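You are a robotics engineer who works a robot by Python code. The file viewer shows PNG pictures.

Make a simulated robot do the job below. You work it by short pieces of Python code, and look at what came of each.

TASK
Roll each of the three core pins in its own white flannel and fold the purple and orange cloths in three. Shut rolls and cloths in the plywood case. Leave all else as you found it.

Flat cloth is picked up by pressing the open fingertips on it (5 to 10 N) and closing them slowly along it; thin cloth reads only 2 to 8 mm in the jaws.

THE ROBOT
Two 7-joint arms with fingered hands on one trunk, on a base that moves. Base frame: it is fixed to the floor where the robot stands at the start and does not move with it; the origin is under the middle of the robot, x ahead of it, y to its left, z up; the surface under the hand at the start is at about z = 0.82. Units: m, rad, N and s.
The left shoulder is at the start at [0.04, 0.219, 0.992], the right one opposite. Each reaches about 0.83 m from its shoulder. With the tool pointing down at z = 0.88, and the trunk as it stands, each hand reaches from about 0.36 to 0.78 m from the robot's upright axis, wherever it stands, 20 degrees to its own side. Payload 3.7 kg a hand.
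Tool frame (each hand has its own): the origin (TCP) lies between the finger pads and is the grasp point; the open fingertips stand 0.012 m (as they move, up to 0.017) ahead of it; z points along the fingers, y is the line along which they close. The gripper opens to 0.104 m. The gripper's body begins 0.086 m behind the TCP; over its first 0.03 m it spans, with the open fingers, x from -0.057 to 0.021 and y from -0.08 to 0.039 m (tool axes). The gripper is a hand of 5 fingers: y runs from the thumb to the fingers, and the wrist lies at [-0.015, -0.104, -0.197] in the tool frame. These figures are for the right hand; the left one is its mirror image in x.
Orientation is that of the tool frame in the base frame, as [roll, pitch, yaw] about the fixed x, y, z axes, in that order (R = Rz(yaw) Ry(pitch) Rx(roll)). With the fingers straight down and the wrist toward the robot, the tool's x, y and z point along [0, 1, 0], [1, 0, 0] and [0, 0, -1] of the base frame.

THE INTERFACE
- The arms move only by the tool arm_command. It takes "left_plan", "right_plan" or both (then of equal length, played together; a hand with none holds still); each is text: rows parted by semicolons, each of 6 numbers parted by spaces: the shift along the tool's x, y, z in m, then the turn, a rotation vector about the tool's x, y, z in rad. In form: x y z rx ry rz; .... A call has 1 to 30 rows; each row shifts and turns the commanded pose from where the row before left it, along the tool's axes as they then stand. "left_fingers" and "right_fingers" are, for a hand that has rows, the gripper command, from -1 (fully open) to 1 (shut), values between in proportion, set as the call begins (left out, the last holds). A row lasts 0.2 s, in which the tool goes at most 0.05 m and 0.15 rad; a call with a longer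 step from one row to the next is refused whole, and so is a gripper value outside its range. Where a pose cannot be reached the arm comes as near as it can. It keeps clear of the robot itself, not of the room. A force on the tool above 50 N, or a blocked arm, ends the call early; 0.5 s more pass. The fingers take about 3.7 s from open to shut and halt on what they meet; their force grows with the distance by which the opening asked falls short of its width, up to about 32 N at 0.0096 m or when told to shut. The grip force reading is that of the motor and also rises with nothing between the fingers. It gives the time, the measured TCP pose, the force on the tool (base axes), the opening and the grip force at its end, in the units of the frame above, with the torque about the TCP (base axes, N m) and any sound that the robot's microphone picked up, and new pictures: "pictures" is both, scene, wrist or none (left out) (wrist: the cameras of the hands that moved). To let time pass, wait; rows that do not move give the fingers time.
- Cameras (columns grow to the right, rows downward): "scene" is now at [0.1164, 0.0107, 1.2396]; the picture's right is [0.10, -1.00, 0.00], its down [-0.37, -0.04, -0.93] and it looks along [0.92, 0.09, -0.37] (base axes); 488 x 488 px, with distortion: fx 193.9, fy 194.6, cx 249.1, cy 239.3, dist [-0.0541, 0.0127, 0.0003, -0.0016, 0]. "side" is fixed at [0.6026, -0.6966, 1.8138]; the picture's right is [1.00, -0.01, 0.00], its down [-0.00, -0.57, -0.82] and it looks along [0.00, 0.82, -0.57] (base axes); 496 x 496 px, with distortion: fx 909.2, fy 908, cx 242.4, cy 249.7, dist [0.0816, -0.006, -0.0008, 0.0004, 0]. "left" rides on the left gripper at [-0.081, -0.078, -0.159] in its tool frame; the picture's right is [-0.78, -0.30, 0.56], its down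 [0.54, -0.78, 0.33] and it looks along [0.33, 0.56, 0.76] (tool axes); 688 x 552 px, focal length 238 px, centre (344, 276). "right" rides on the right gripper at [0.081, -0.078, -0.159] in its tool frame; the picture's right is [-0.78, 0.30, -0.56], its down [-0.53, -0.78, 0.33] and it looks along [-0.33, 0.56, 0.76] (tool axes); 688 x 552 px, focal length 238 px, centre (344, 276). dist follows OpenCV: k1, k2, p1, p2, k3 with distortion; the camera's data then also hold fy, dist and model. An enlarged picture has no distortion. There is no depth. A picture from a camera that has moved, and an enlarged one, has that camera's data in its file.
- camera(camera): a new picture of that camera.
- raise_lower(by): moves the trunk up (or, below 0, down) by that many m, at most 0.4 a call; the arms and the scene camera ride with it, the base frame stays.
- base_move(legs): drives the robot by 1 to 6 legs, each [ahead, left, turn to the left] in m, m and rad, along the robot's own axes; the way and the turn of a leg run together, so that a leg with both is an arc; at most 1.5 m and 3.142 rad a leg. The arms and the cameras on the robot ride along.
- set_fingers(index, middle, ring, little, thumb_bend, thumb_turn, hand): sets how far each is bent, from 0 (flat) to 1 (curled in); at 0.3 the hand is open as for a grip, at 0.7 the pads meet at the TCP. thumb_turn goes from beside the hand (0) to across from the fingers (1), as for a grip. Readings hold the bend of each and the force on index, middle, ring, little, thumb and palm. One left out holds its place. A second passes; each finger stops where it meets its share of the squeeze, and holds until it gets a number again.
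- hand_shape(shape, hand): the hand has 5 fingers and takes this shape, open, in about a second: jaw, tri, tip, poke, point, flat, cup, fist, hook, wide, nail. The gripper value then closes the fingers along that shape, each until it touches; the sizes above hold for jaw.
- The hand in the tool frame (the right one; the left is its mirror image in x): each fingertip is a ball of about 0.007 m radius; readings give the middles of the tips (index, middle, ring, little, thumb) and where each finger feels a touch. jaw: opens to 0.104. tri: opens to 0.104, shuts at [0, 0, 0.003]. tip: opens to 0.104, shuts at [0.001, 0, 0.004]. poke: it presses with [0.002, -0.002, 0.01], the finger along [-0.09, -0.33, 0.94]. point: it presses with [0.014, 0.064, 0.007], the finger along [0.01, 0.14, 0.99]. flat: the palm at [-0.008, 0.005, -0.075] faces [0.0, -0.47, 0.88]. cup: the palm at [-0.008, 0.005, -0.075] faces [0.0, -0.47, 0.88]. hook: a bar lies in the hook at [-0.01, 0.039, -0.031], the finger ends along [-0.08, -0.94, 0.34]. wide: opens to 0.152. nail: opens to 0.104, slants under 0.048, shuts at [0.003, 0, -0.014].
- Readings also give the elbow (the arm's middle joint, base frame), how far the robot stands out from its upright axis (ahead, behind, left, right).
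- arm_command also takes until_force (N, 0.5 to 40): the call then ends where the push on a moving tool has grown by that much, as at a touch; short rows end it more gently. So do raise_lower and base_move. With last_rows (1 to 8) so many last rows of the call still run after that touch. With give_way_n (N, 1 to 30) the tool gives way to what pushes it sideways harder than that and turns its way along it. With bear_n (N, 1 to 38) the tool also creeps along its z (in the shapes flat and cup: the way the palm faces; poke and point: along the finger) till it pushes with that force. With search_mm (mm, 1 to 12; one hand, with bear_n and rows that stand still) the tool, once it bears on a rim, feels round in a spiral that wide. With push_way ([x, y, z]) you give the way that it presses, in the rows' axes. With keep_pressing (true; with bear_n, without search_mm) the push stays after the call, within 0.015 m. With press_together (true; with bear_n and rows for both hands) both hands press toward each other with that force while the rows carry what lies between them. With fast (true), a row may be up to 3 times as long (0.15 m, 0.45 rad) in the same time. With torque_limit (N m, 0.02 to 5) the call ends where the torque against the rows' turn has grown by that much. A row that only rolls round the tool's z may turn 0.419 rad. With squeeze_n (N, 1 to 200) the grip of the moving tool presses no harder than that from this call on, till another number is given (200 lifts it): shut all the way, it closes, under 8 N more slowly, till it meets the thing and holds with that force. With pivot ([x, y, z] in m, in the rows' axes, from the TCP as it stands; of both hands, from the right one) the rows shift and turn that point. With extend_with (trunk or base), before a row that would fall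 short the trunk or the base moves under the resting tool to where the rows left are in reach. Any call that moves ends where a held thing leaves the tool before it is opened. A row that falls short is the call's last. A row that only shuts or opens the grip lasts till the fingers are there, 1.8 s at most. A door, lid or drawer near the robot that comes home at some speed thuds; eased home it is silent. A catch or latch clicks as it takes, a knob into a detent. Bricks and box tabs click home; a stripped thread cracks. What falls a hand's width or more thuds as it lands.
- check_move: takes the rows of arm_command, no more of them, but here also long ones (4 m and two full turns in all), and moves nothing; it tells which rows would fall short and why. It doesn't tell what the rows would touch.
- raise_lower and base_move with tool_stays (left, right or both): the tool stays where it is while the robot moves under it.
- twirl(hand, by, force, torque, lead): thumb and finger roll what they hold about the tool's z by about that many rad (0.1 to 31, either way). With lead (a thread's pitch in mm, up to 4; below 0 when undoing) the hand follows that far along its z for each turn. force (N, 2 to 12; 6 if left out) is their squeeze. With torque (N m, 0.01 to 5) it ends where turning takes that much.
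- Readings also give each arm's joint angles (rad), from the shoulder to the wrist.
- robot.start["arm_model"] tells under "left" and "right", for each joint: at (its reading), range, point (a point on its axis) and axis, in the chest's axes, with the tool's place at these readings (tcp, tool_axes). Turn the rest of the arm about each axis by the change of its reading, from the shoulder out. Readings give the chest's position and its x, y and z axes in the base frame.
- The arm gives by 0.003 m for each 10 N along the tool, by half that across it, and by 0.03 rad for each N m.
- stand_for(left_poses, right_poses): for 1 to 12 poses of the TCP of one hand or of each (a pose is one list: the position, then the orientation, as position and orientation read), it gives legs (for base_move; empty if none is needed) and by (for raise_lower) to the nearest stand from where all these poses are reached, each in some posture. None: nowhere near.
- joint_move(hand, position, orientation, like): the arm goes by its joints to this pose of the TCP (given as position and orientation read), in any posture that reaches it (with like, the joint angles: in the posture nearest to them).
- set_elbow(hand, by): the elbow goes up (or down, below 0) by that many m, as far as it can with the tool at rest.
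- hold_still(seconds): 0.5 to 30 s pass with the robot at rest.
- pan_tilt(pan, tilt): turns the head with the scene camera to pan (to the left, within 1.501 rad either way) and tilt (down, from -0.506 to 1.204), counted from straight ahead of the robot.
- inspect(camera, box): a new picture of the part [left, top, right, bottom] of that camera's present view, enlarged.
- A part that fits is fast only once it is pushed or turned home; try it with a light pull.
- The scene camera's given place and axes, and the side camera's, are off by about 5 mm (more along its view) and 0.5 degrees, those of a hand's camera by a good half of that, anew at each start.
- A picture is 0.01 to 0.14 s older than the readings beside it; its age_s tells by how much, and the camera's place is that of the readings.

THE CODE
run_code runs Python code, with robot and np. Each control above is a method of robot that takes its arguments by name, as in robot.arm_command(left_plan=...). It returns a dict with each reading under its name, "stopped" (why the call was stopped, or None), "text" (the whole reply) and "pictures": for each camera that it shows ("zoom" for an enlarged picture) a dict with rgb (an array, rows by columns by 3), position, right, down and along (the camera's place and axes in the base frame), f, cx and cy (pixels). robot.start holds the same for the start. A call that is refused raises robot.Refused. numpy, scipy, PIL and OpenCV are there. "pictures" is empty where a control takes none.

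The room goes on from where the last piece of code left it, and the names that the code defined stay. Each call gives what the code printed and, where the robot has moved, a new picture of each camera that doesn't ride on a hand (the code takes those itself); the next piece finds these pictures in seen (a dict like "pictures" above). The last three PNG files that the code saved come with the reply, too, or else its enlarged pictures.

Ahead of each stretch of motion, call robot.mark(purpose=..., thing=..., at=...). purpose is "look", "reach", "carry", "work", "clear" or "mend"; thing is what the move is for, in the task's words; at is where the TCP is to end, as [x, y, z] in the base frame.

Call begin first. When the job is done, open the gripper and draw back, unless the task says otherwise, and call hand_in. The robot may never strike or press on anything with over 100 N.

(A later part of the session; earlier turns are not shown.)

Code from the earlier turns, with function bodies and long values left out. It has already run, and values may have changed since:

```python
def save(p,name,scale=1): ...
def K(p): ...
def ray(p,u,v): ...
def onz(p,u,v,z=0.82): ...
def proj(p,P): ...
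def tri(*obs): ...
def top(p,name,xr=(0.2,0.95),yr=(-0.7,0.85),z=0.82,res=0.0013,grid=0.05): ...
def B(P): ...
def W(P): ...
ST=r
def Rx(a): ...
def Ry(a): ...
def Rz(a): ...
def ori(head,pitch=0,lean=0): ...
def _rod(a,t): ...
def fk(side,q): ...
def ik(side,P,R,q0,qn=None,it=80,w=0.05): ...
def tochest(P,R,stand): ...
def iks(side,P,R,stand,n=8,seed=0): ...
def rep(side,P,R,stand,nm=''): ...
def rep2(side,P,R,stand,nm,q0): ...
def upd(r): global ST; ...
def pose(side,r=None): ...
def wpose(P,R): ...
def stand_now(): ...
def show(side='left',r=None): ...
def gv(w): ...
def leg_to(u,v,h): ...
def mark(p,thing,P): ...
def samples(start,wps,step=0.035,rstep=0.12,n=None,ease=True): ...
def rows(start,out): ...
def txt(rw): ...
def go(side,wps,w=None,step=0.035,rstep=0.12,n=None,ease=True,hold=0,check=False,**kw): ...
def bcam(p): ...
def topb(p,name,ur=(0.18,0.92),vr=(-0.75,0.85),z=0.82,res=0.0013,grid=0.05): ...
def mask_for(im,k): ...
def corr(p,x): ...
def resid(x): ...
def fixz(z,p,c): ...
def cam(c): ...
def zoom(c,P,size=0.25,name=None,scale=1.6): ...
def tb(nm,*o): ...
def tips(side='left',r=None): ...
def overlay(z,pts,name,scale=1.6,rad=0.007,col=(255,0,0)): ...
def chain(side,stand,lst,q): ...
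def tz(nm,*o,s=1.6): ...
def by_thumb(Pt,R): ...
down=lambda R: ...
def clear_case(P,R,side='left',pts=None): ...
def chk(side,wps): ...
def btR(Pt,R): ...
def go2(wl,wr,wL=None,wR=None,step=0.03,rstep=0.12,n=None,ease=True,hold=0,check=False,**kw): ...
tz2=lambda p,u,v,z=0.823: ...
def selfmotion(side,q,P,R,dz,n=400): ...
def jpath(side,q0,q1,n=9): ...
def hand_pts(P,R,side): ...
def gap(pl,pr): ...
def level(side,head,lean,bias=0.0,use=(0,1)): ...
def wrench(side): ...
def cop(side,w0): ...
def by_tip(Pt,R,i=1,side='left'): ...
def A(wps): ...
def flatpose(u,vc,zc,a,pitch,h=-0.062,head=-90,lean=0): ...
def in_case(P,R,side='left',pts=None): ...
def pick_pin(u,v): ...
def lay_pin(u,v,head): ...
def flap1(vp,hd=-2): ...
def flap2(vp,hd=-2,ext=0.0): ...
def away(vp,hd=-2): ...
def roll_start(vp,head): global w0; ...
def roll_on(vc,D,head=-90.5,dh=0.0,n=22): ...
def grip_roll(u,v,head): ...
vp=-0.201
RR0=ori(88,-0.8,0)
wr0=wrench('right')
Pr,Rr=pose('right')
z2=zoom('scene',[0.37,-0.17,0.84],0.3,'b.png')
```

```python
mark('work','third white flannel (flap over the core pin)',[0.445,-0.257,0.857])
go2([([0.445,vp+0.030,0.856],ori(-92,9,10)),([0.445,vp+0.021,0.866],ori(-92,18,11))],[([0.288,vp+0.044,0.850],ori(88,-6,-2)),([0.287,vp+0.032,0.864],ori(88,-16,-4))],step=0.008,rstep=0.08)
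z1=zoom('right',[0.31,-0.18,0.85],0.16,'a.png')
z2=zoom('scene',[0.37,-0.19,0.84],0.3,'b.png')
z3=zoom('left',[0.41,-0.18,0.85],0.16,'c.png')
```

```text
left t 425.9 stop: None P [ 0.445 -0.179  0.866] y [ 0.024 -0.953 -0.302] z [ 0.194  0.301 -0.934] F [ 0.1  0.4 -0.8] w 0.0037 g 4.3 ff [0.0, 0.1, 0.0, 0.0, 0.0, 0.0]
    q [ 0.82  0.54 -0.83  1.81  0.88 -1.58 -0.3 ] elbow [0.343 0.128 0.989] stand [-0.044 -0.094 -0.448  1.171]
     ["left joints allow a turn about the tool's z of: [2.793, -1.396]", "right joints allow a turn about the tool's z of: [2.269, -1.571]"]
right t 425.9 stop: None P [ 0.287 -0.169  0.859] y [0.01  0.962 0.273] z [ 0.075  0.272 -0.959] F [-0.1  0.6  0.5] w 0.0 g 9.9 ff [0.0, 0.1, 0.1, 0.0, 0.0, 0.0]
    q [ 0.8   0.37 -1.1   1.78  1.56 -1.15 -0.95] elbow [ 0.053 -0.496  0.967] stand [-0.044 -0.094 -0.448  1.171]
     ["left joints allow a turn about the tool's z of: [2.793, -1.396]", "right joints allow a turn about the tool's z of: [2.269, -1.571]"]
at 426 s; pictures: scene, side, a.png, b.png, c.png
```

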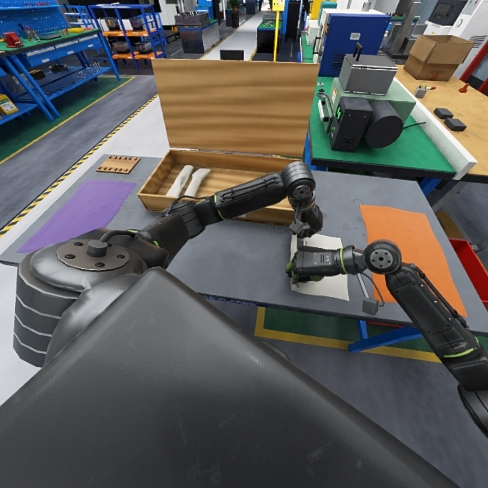

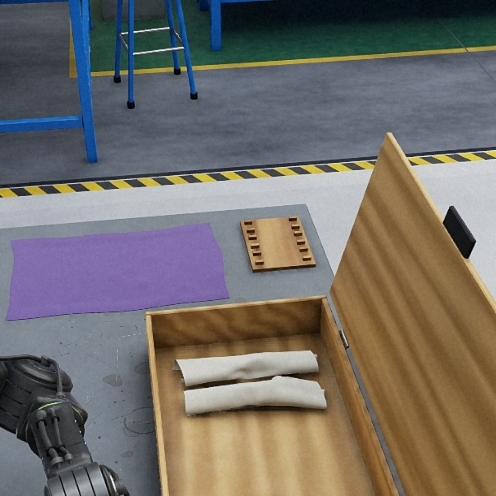

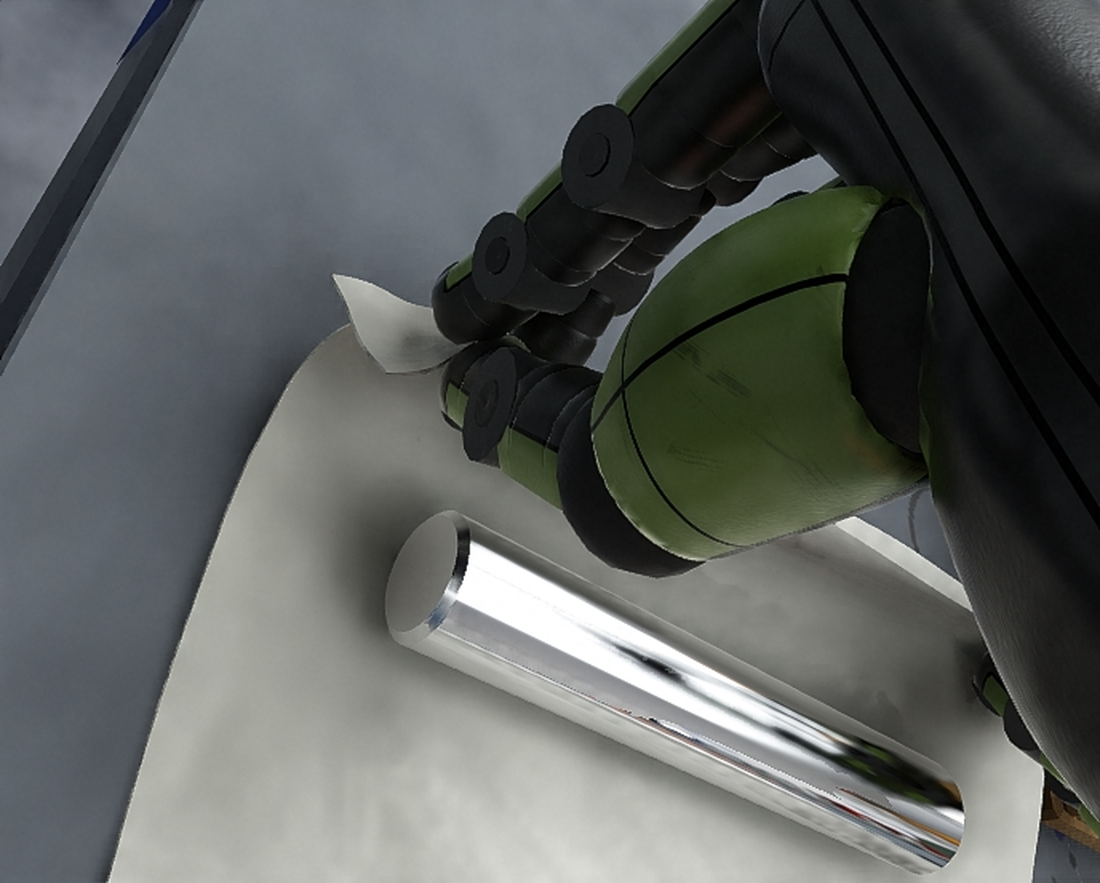

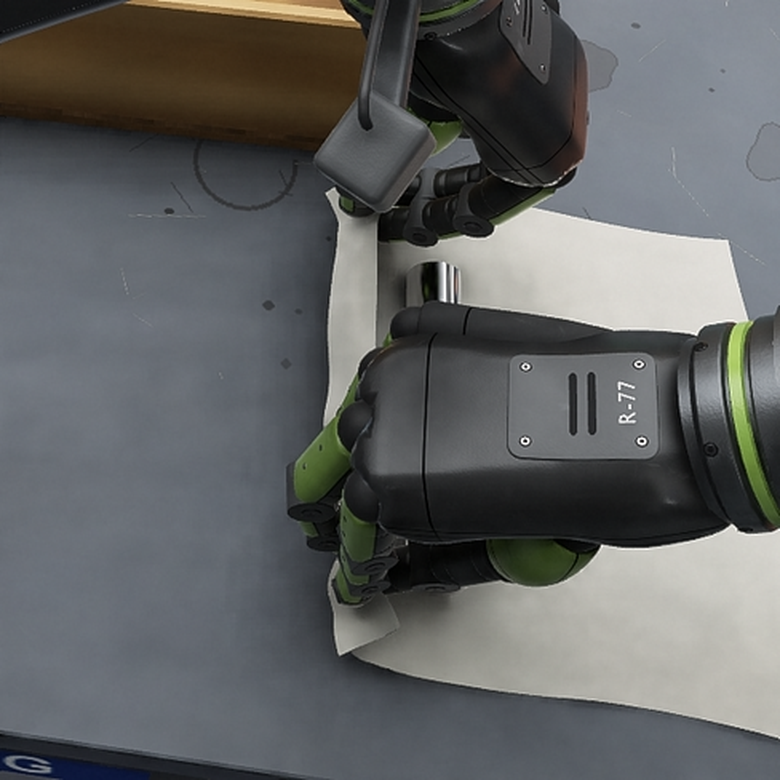

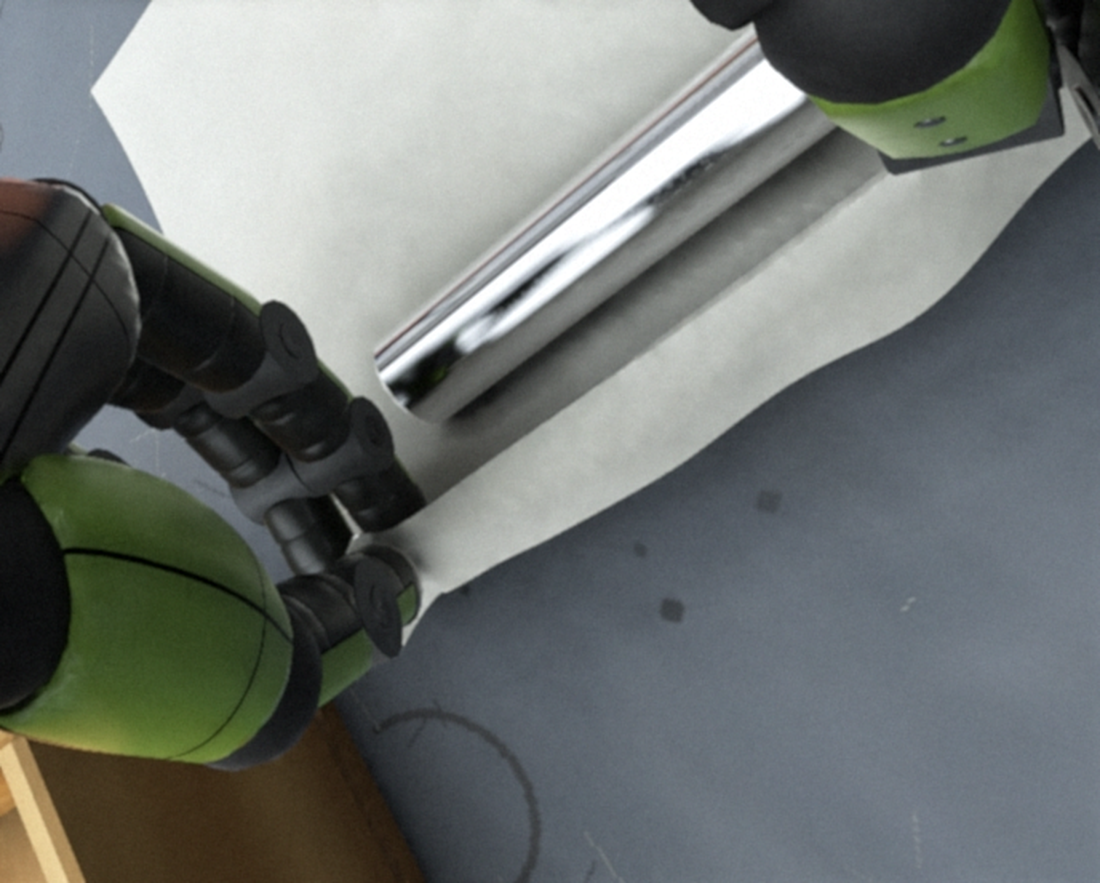

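```python
hd=-2
Lw=[([0.445,vp+0.002,0.872],ori(-90+hd,32,12)),([0.445,vp-0.017,0.870],ori(-90+hd,43,13)),([0.445,vp-0.036,0.863],ori(-90+hd,49,13)),([0.445,vp-0.053,0.8555],ori(-90+hd,49,13))]
Rw=[([0.285,vp+0.010,0.872],ori(90+hd,-27,-6)),([0.283,vp-0.010,0.870],ori(90+hd,-36,-7)),([0.283,vp-0.028,0.863],ori(90+hd,-41,-8)),([0.283,vp-0.043,0.855],ori(90+hd,-42,-8))]
for a,b in zip(A(Lw),A(Rw)):
    g=gap(a,b)[0];c=clear_case(*a);assert g>0.01 and c[0]>0.004 and c[1]>0.826,(g,c)
t=go2(Lw,Rw,step=0.008,rstep=0.08,check=True).split('\n')[0];print(t);assert 'every row' in t
go2(Lw,Rw,step=0.008,rstep=0.08)
z1=zoom('right',[0.32,-0.23,0.84],0.16,'a.png')
z2=zoom('scene',[0.37,-0.23,0.84],0.3,'b.png')
z3=zoom('left',[0.40,-0.22,0.84],0.18,'c.png')
```

```text
every row is in reach
left t 429.6 stop: None P [ 0.445 -0.254  0.854] y [ 0.148 -0.66  -0.736] z [ 0.174  0.75  -0.638] F [-0.4  0.7 -1.2] w 0.0037 g 4.3 ff [0.1, 0.0, 0.0, 0.0, 0.0, 0.1]
    q [ 1.16  0.06 -1.25  1.13  0.81 -1.8  -0.19] elbow [ 0.351 -0.043  1.051] stand [-0.044 -0.094 -0.448  1.171]
     ["left joints allow a turn about the tool's z of: [0.698, -1.222]", "right joints allow a turn about the tool's z of: [1.047, -1.396]"]
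right t 429.6 stop: None P [ 0.283 -0.244  0.856] y [-0.061  0.743  0.666] z [ 0.127  0.668 -0.733] F [0.7 1.  0.4] w 0.0 g 10.6 ff [0.0, 0.1, 0.0, 0.0, 0.0, 0.0]
    q [ 0.56  0.48 -0.81  1.51  2.08 -1.31 -1.61] elbow [-0.013 -0.501  0.935] stand [-0.044 -0.094 -0.448  1.171]
     ["left joints allow a turn about the tool's z of: [0.698, -1.222]", "right joints allow a turn about the tool's z of: [1.047, -1.396]"]
at 430 s; pictures: scene, side, a.png, b.png, c.png
```

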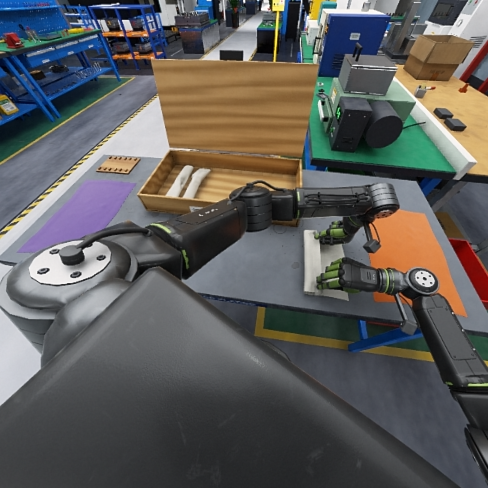

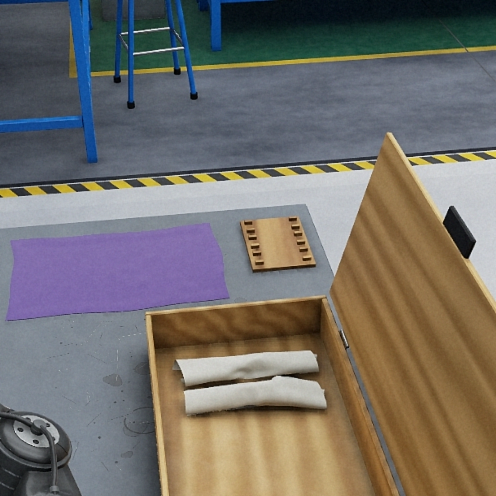

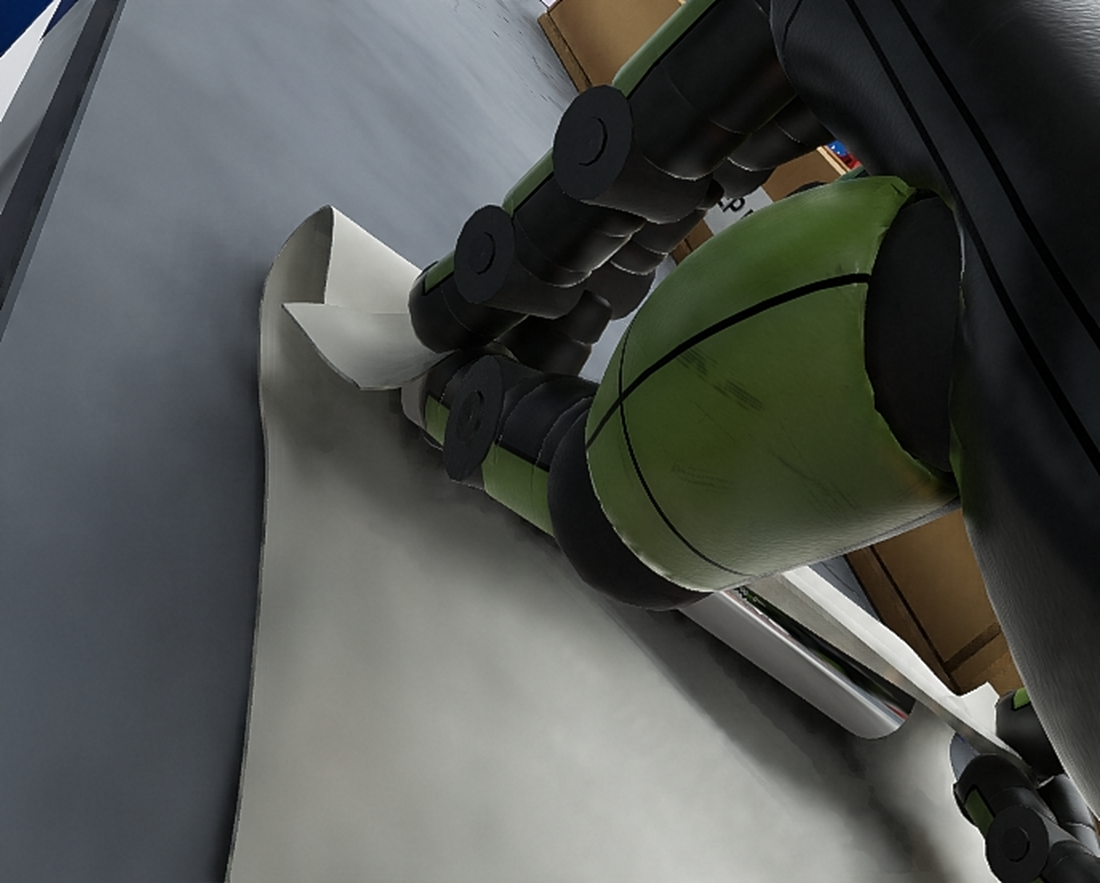

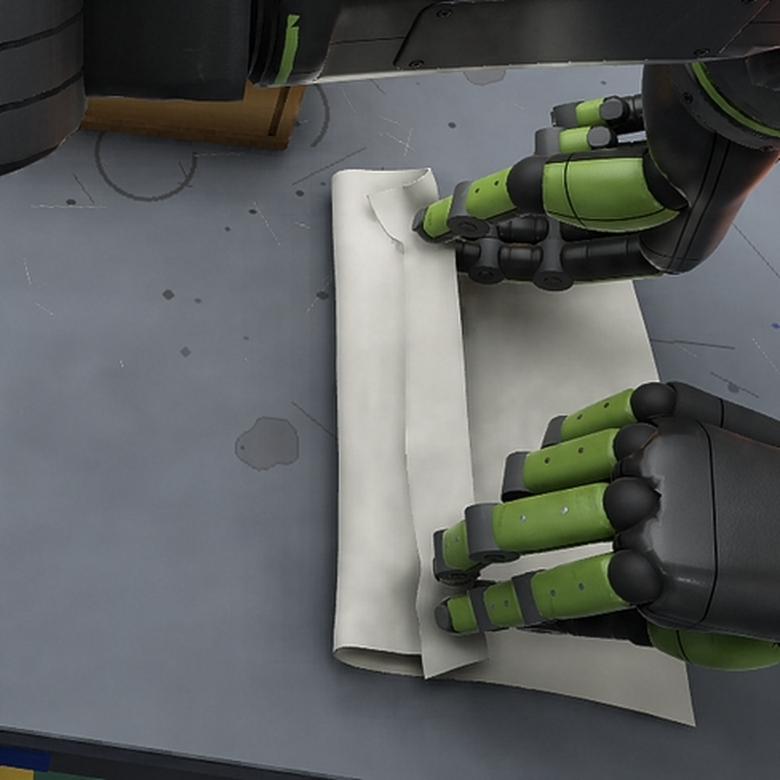

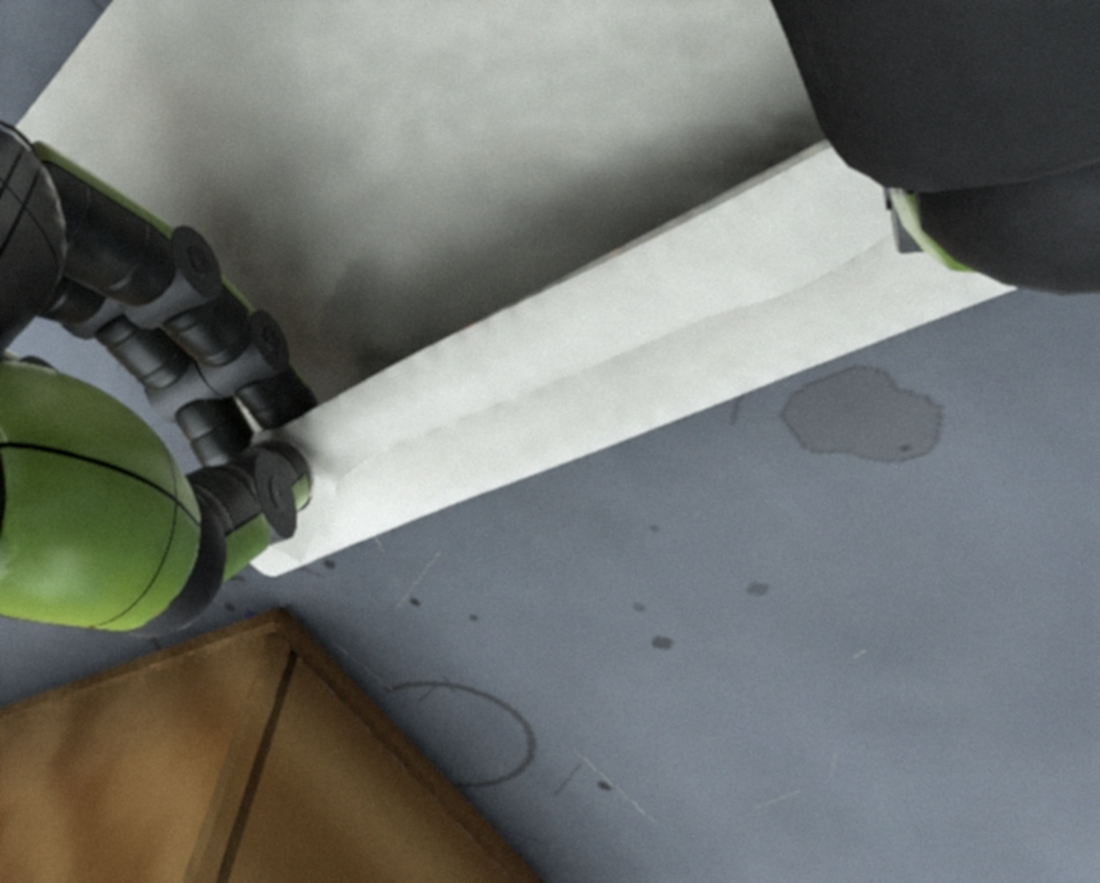

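```python
mark('clear','third white flannel (flap)',[0.445,vp-0.056,0.864])
go2([([0.445,vp-0.056,0.864],ori(-92,47,13))],[([0.283,vp-0.048,0.861],ori(88,-41,-8))],wL=0.03,wR=0.03,n=4,ease=False)
z1=zoom('right',[0.32,-0.24,0.84],0.16,'a.png')
z2=zoom('scene',[0.37,-0.24,0.84],0.3,'b.png')
z3=zoom('left',[0.40,-0.23,0.84],0.18,'c.png')
print(B(onz(z2,312/1.6,450/1.6,0.838)).round(3))
```

```text
left t 430.9 stop: None P [ 0.445 -0.257  0.865] y [ 0.142 -0.688 -0.712] z [ 0.179  0.725 -0.665] F [ 1.   0.4 -1. ] w 0.0307 g 0.0 ff [0.0, 0.0, 0.0, 0.0, 0.0, 0.0]
    q [ 1.17  0.08 -1.23  1.17  0.82 -1.81 -0.18] elbow [ 0.354 -0.039  1.054] stand [-0.044 -0.094 -0.448  1.171]
     ["left joints allow a turn about the tool's z of: [0.698, -1.396]", "right joints allow a turn about the tool's z of: [1.047, -1.396]"]
right t 430.9 stop: None P [ 0.283 -0.248  0.861] y [-0.068  0.755  0.652] z [ 0.131  0.655 -0.744] F [-0.5  0.8  0.3] w 0.0286 g 0.0 ff [0.0, 0.1, 0.0, 0.0, 0.1, 0.0]
    q [ 0.58  0.49 -0.8   1.53  2.07 -1.31 -1.59] elbow [-0.012 -0.505  0.939] stand [-0.044 -0.094 -0.448  1.171]
     ["left joints allow a turn about the tool's z of: [0.698, -1.396]", "right joints allow a turn about the tool's z of: [1.047, -1.396]"]
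[ 0.34  -0.21   0.838]
at 431 s; pictures: scene, side, a.png, b.png, c.png
```

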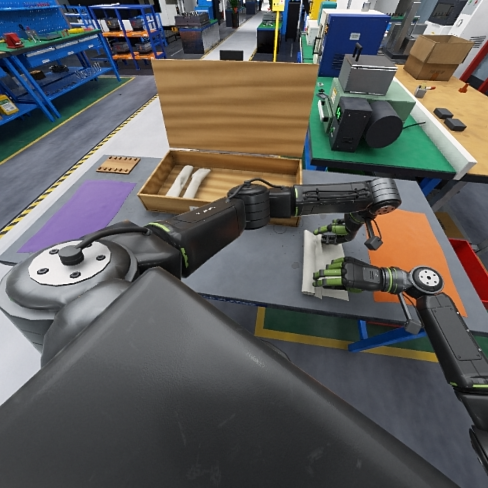

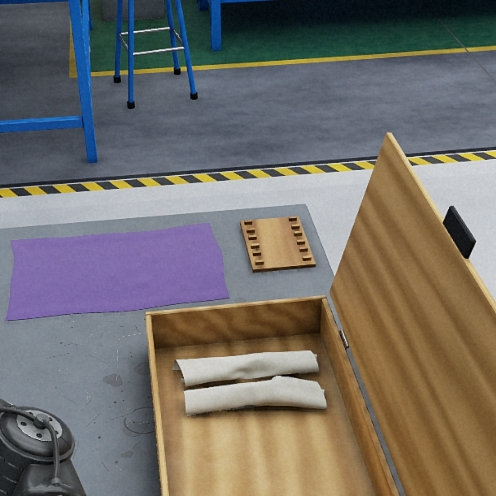

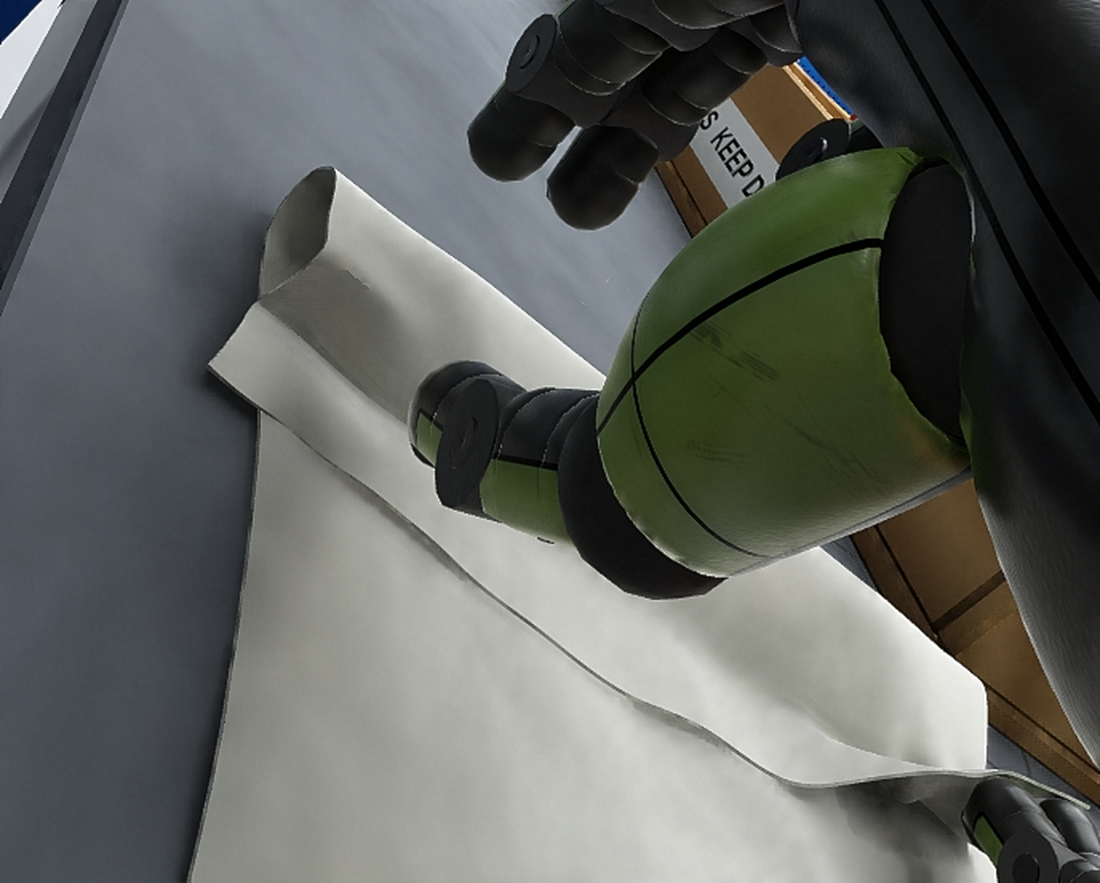

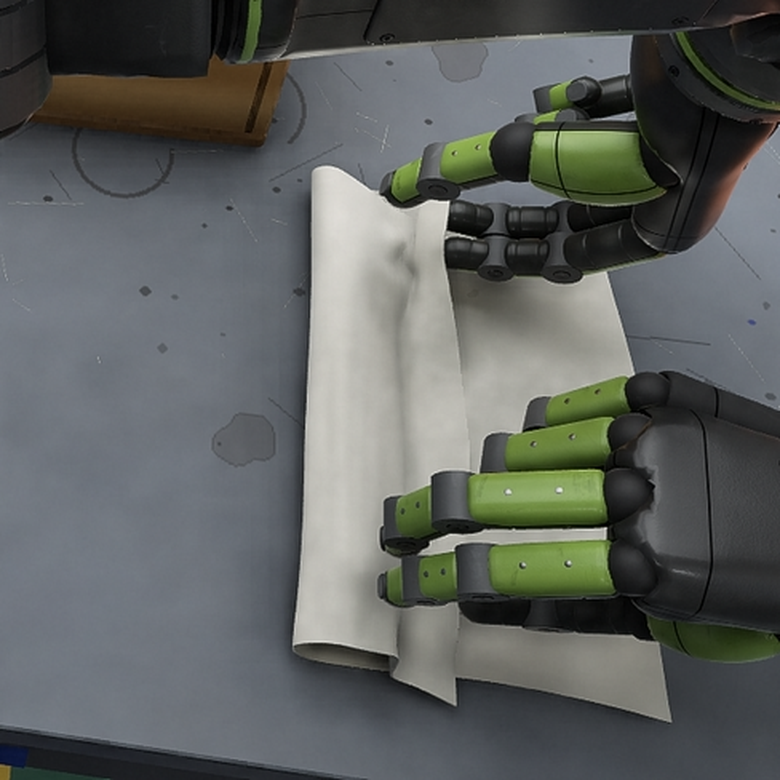

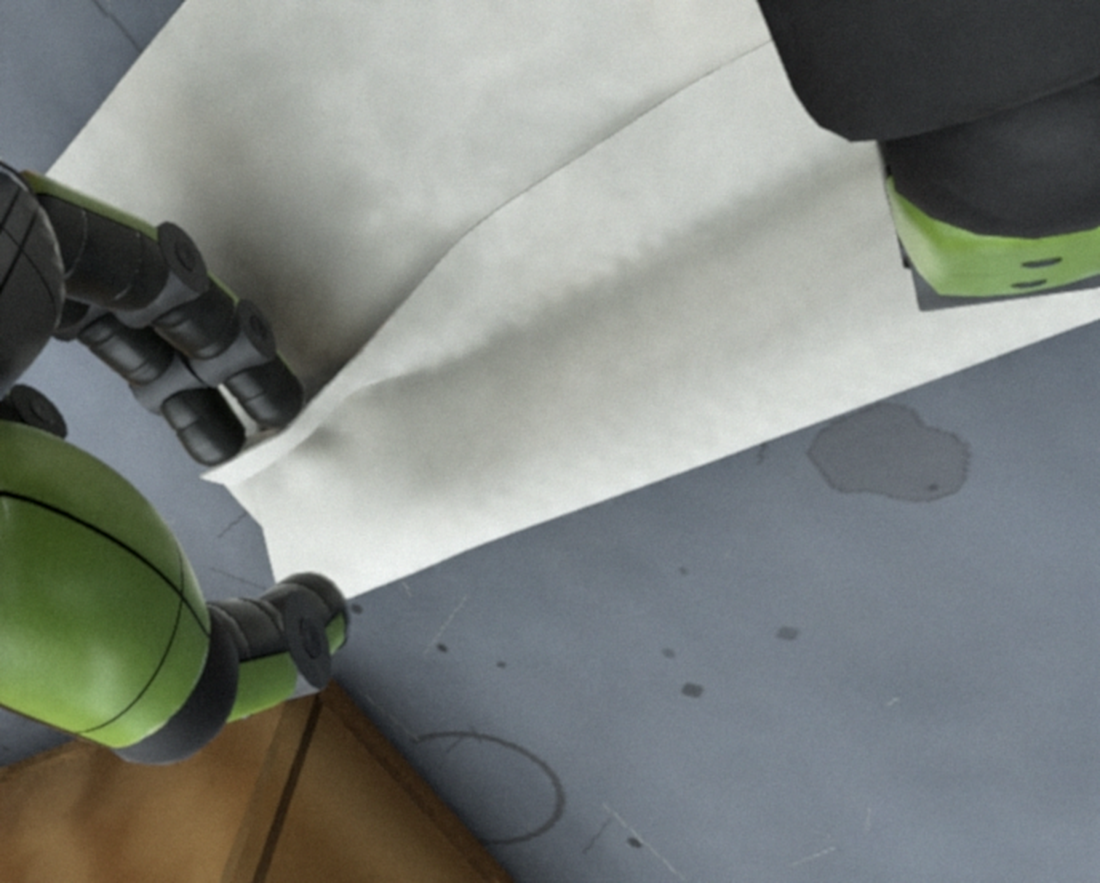

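```python
away(-0.222)
show('left')
z1=zoom('right',[0.36,-0.24,0.84],0.22,'a.png')
z2=zoom('scene',[0.37,-0.24,0.84],0.3,'b.png')
```

```text
[0.045, 0.05, 0.065, 0.074, 0.073, 0.073, 0.071, 0.073, 0.081, 0.089, 0.091, 0.098, 0.109, 0.124, 0.142, 0.161, 0.176, 0.183]
[(0.0788, 0.8387), (0.0879, 0.8432), (0.0915, 0.8589), (0.0947, 0.8701), (0.0965, 0.8741), (0.0975, 0.8777), (0.0985, 0.8809), (0.0967, 0.8837), (0.0913, 0.8861), (0.087, 0.888), (0.0837, 0.8893), (0.0807, 0.8885), (0.0786, 0.885), (0.0784, 0.8783), (0.0794, 0.871), (0.0809, 0.8638), (0.0826, 0.8584), (0.0838, 0.8557)]
every row is in reach
left t 435.6 stop: None P [ 0.364 -0.157  0.875] y [-0.03  -0.927  0.374] z [-0.017 -0.374 -0.927] F [-0.4  0.6  0.4] w 0.0591 g 0.1 ff [0.0, 0.1, 0.1, 0.0, 0.0, 0.0]
    q [ 0.3   0.95 -0.56  2.09  1.47 -0.78 -0.59] elbow [0.262 0.279 0.991] stand [-0.044 -0.094 -0.448  1.171]
     ["left joints allow a turn about the tool's z of: [3.142, -2.094]", "right joints allow a turn about the tool's z of: [1.92, -3.142]"]
right t 435.6 stop: None P [ 0.233 -0.381  0.901] y [0.658 0.67  0.343] z [ 0.245  0.241 -0.939] F [0.4 1.4 0.5] w 0.0286 g 0.1 ff [0.0, 0.0, 0.1, 0.0, 0.1, 0.1]
    q [ 0.46  1.12 -0.71  2.14  1.66 -0.74 -0.66] elbow [-0.155 -0.596  1.044] stand [-0.044 -0.094 -0.448  1.171]
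     ["left joints allow a turn about the tool's z of: [3.142, -2.094]", "right joints allow a turn about the tool's z of: [1.92, -3.142]"]
left t 436.5 stop: None P [ 0.364 -0.157  0.875] y [-0.031 -0.927  0.374] z [-0.018 -0.374 -0.927] F [-0.6  0.3  0.4] w 0.096 g 0.1 ff [0.0, 0.0, 0.0, 0.0, 0.0, 0.0]
    q [ 0.3   0.95 -0.56  2.09  1.47 -0.78 -0.59] elbow [0.262 0.279 0.991] stand [-0.044 -0.094 -0.448  1.171]
at 437 s; pictures: scene, side, a.png, b.png
```

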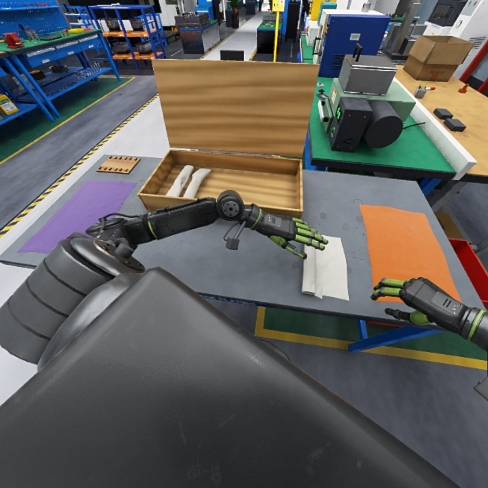

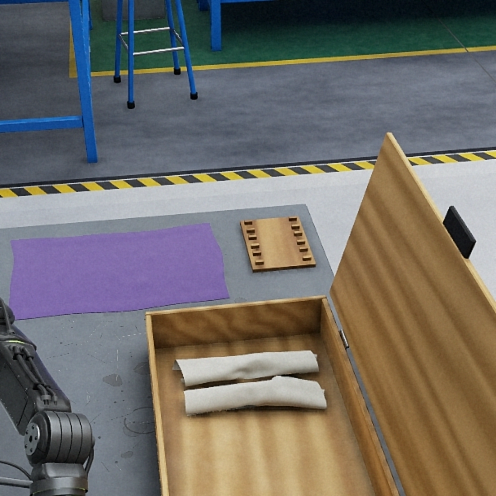

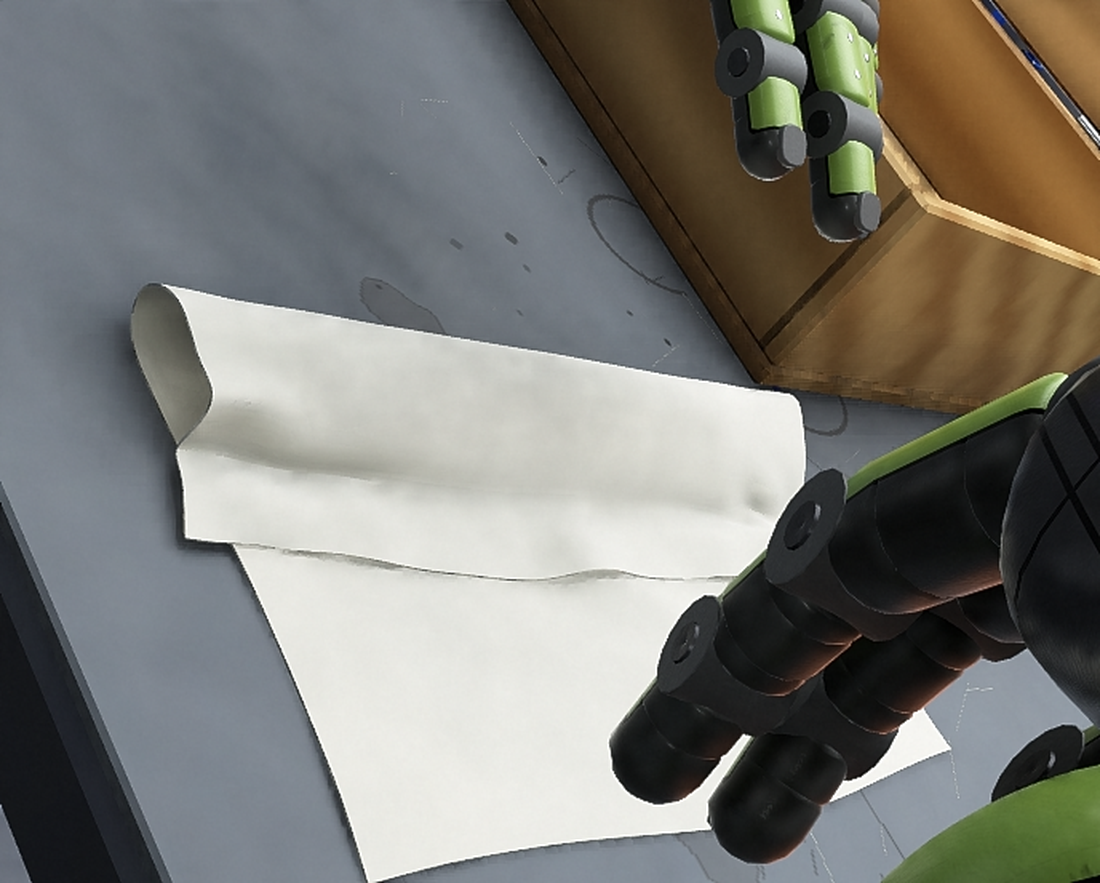

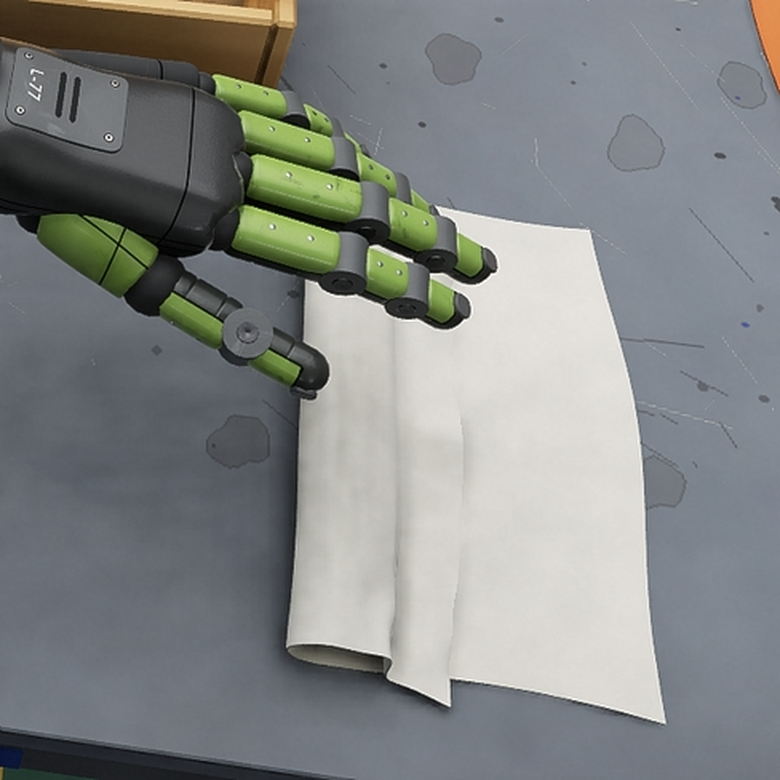

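```python
for nm,(x,y),zz in [('back near',(290,600),0.838),('back',(298,450),0.838),('back',(305,300),0.838),('crease',(394,560),0.83),('crease',(397,400),0.83),('edge',(456,600),0.826),('edge',(462,430),0.826),('front',(655,640),0.823),('front',(641,470),0.823),('front',(590,230),0.823)]:
    print(nm,B(onz(z2,x/1.6,y/1.6,zz)).round(3))
upd(robot.set_elbow(hand='left',by=0.045));show('left')
```

```text
back near [ 0.279 -0.203  0.838]
back [ 0.341 -0.207  0.838]
back [ 0.412 -0.21   0.838]
crease [ 0.304 -0.244  0.83 ]
crease [ 0.374 -0.248  0.83 ]
edge [ 0.293 -0.267  0.826]
edge [ 0.366 -0.275  0.826]
front [ 0.289 -0.34   0.823]
front [ 0.36  -0.344  0.823]
front [ 0.478 -0.338  0.823]
left t 437.5 stop: None P [ 0.364 -0.157  0.875] y [-0.029 -0.927  0.373] z [-0.017 -0.373 -0.928] F [-0.6  0.7  0.5] w 0.0 g 0.1 ff [0.0, 0.0, 0.1, 0.0, 0.1, 0.0]
    q [ 0.51  1.08 -0.85  2.09  1.55 -0.6  -0.57] elbow [0.287 0.29  1.034] stand [-0.044 -0.094 -0.448  1.17 ]
at 438 s; pictures: scene, side
```

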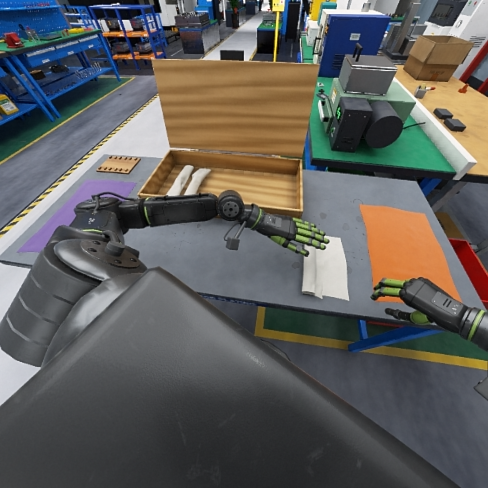

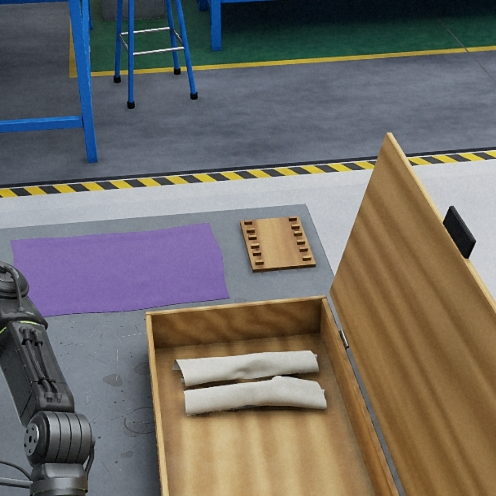

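```python
roll_start(-0.222,-91.5)
z1=zoom('right',[0.36,-0.26,0.84],0.22,'a.png')
z2=zoom('scene',[0.37,-0.26,0.84],0.3,'b.png')
```

```text
left t 439.2 stop: None P [ 0.361 -0.161  0.803] y [-0.031 -0.927  0.374] z [-0.015 -0.374 -0.927] F [-0.7  0.6  0.4] w 0.0 g 0.0 ff [0.0, 0.1, 0.0, 0.0, 0.0, 0.0]
    q [ 0.4   0.98 -0.9   1.94  1.57 -0.52 -0.78] elbow [0.274 0.278 1.002] stand [-0.044 -0.094 -0.448  1.17 ]
     ["left joints allow a turn about the tool's z of: [4.189, 0.0]"]
left t 440.9 stop: stopped in row 5 (left hand): the force on the tool changed by as much as was asked; the commanded pose now lies on the row's line, as far along as the tool got P [ 0.361 -0.161  0.789] y [-0.021 -0.927  0.374] z [-0.01  -0.374 -0.927] F [-0.9  0.7  0.5] w 0.096 g 0.1 ff [0.1, 0.1, 0.0, 0.0, 0.1, 0.0]
    q [ 0.38  0.96 -0.9   1.92  1.57 -0.5  -0.8 ] elbow [0.271 0.276 0.996] stand [-0.044 -0.094 -0.448  1.17 ]
     ["left joints allow a turn about the tool's z of: [4.189, 0.0]", "stopped in row 5 (left hand): the force on the tool changed by as much as was asked; the commanded pose now lies on the row's line, as far along as the tool got"]
left t 443.4 stop: None P [ 0.36  -0.223  0.788] y [-0.018 -0.924  0.383] z [-0.016 -0.382 -0.924] F [-1.2  0.9  7.6] w 0.096 g 0.1 ff [0.0, 0.0, 0.0, 0.0, 0.6, 0.0]
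    q [ 0.48  0.78 -0.95  1.84  1.36 -0.55 -0.62] elbow [0.285 0.225 0.966] stand [-0.044 -0.094 -0.448  1.171]
     ["left joints allow a turn about the tool's z of: [4.363, -1.745]"]
[[ 0.347 -0.301  0.848]
 [ 0.369 -0.313  0.846]
 [ 0.392 -0.304  0.847]
 [ 0.415 -0.279  0.85 ]
 [ 0.319 -0.256  0.855]] ('F', array([-0.5,  0.3,  7.2]), 'cop(tool x,y)', array([-0.037,  0.032]))
at 446 s; pictures: scene, side, a.png, b.png
```

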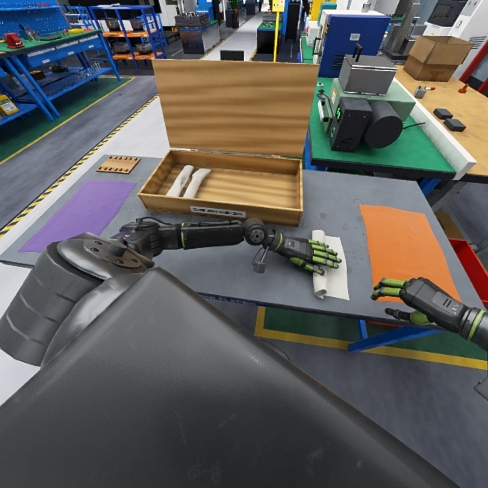

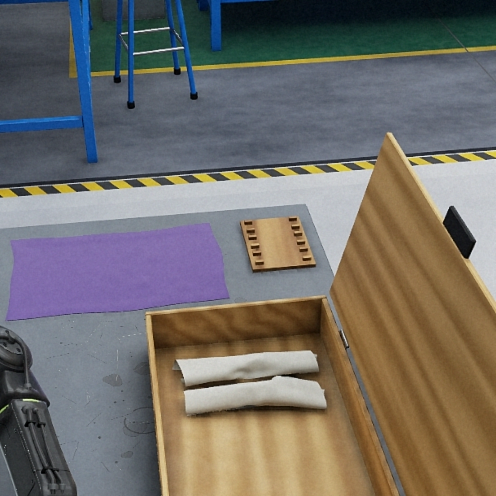

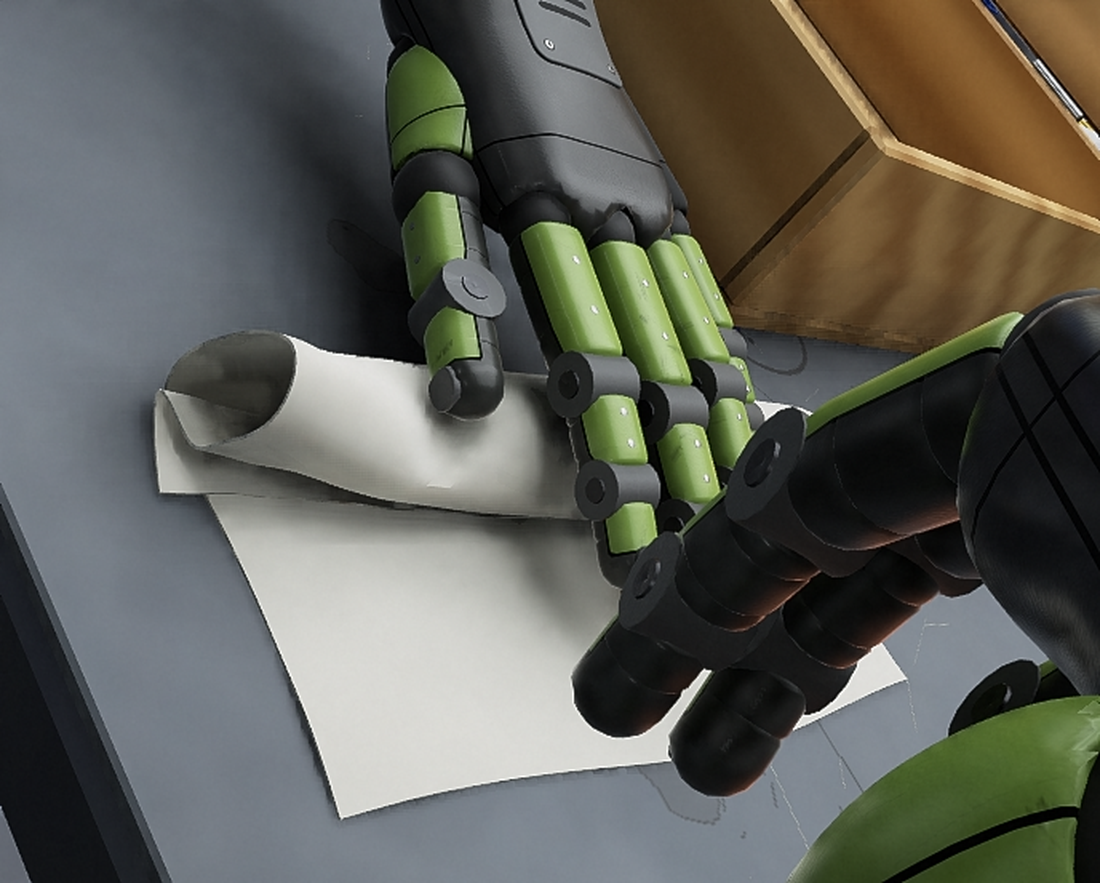

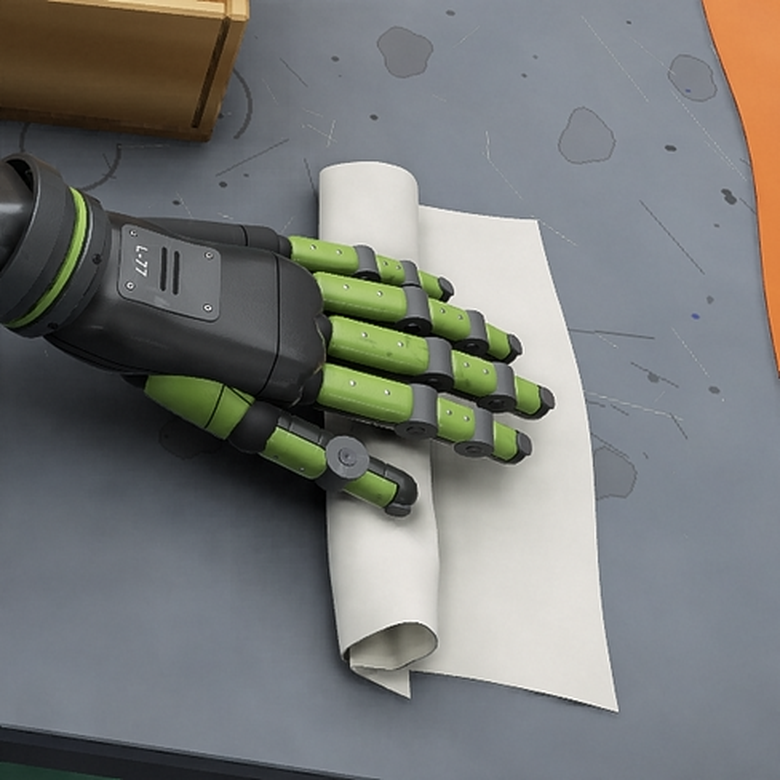

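```python
roll_on(-0.256,0.080,head=-91.3,n=22,dh=0)
z1=zoom('right',[0.34,-0.33,0.84],0.22,'a.png')
z2=zoom('scene',[0.37,-0.33,0.84],0.3,'b.png')
```

```text
[array([ 0.361, -0.265,  0.787]), array([ 0.361, -0.308,  0.787]), array([ 0.36 , -0.349,  0.788]), array([ 0.36 , -0.39 ,  0.789])]
left t 450.4 stop: None P [ 0.36  -0.389  0.788] y [-0.029 -0.887  0.461] z [-0.006 -0.461 -0.888] F [-1.3  0.9  3.4] w 0.096 g 0.0 ff [0.1, 0.0, 0.0, 0.0, 0.0, 0.0]
    q [ 0.64  0.32 -1.02  1.45  1.2  -0.52 -0.58] elbow [0.293 0.077 0.93 ] stand [-0.044 -0.094 -0.448  1.17 ]
     ["left joints allow a turn about the tool's z of: [2.618, -0.873]"]
[[ 0.346 -0.462  0.854]
 [ 0.367 -0.475  0.854]
 [ 0.39  -0.465  0.854]
 [ 0.413 -0.44   0.855]
 [ 0.318 -0.416  0.855]] ('F', array([-0.6,  0.3,  3. ]), 'cop(tool x,y)', array([-0.001, -0.05 ]))
at 450 s; pictures: scene, side, a.png, b.png
```

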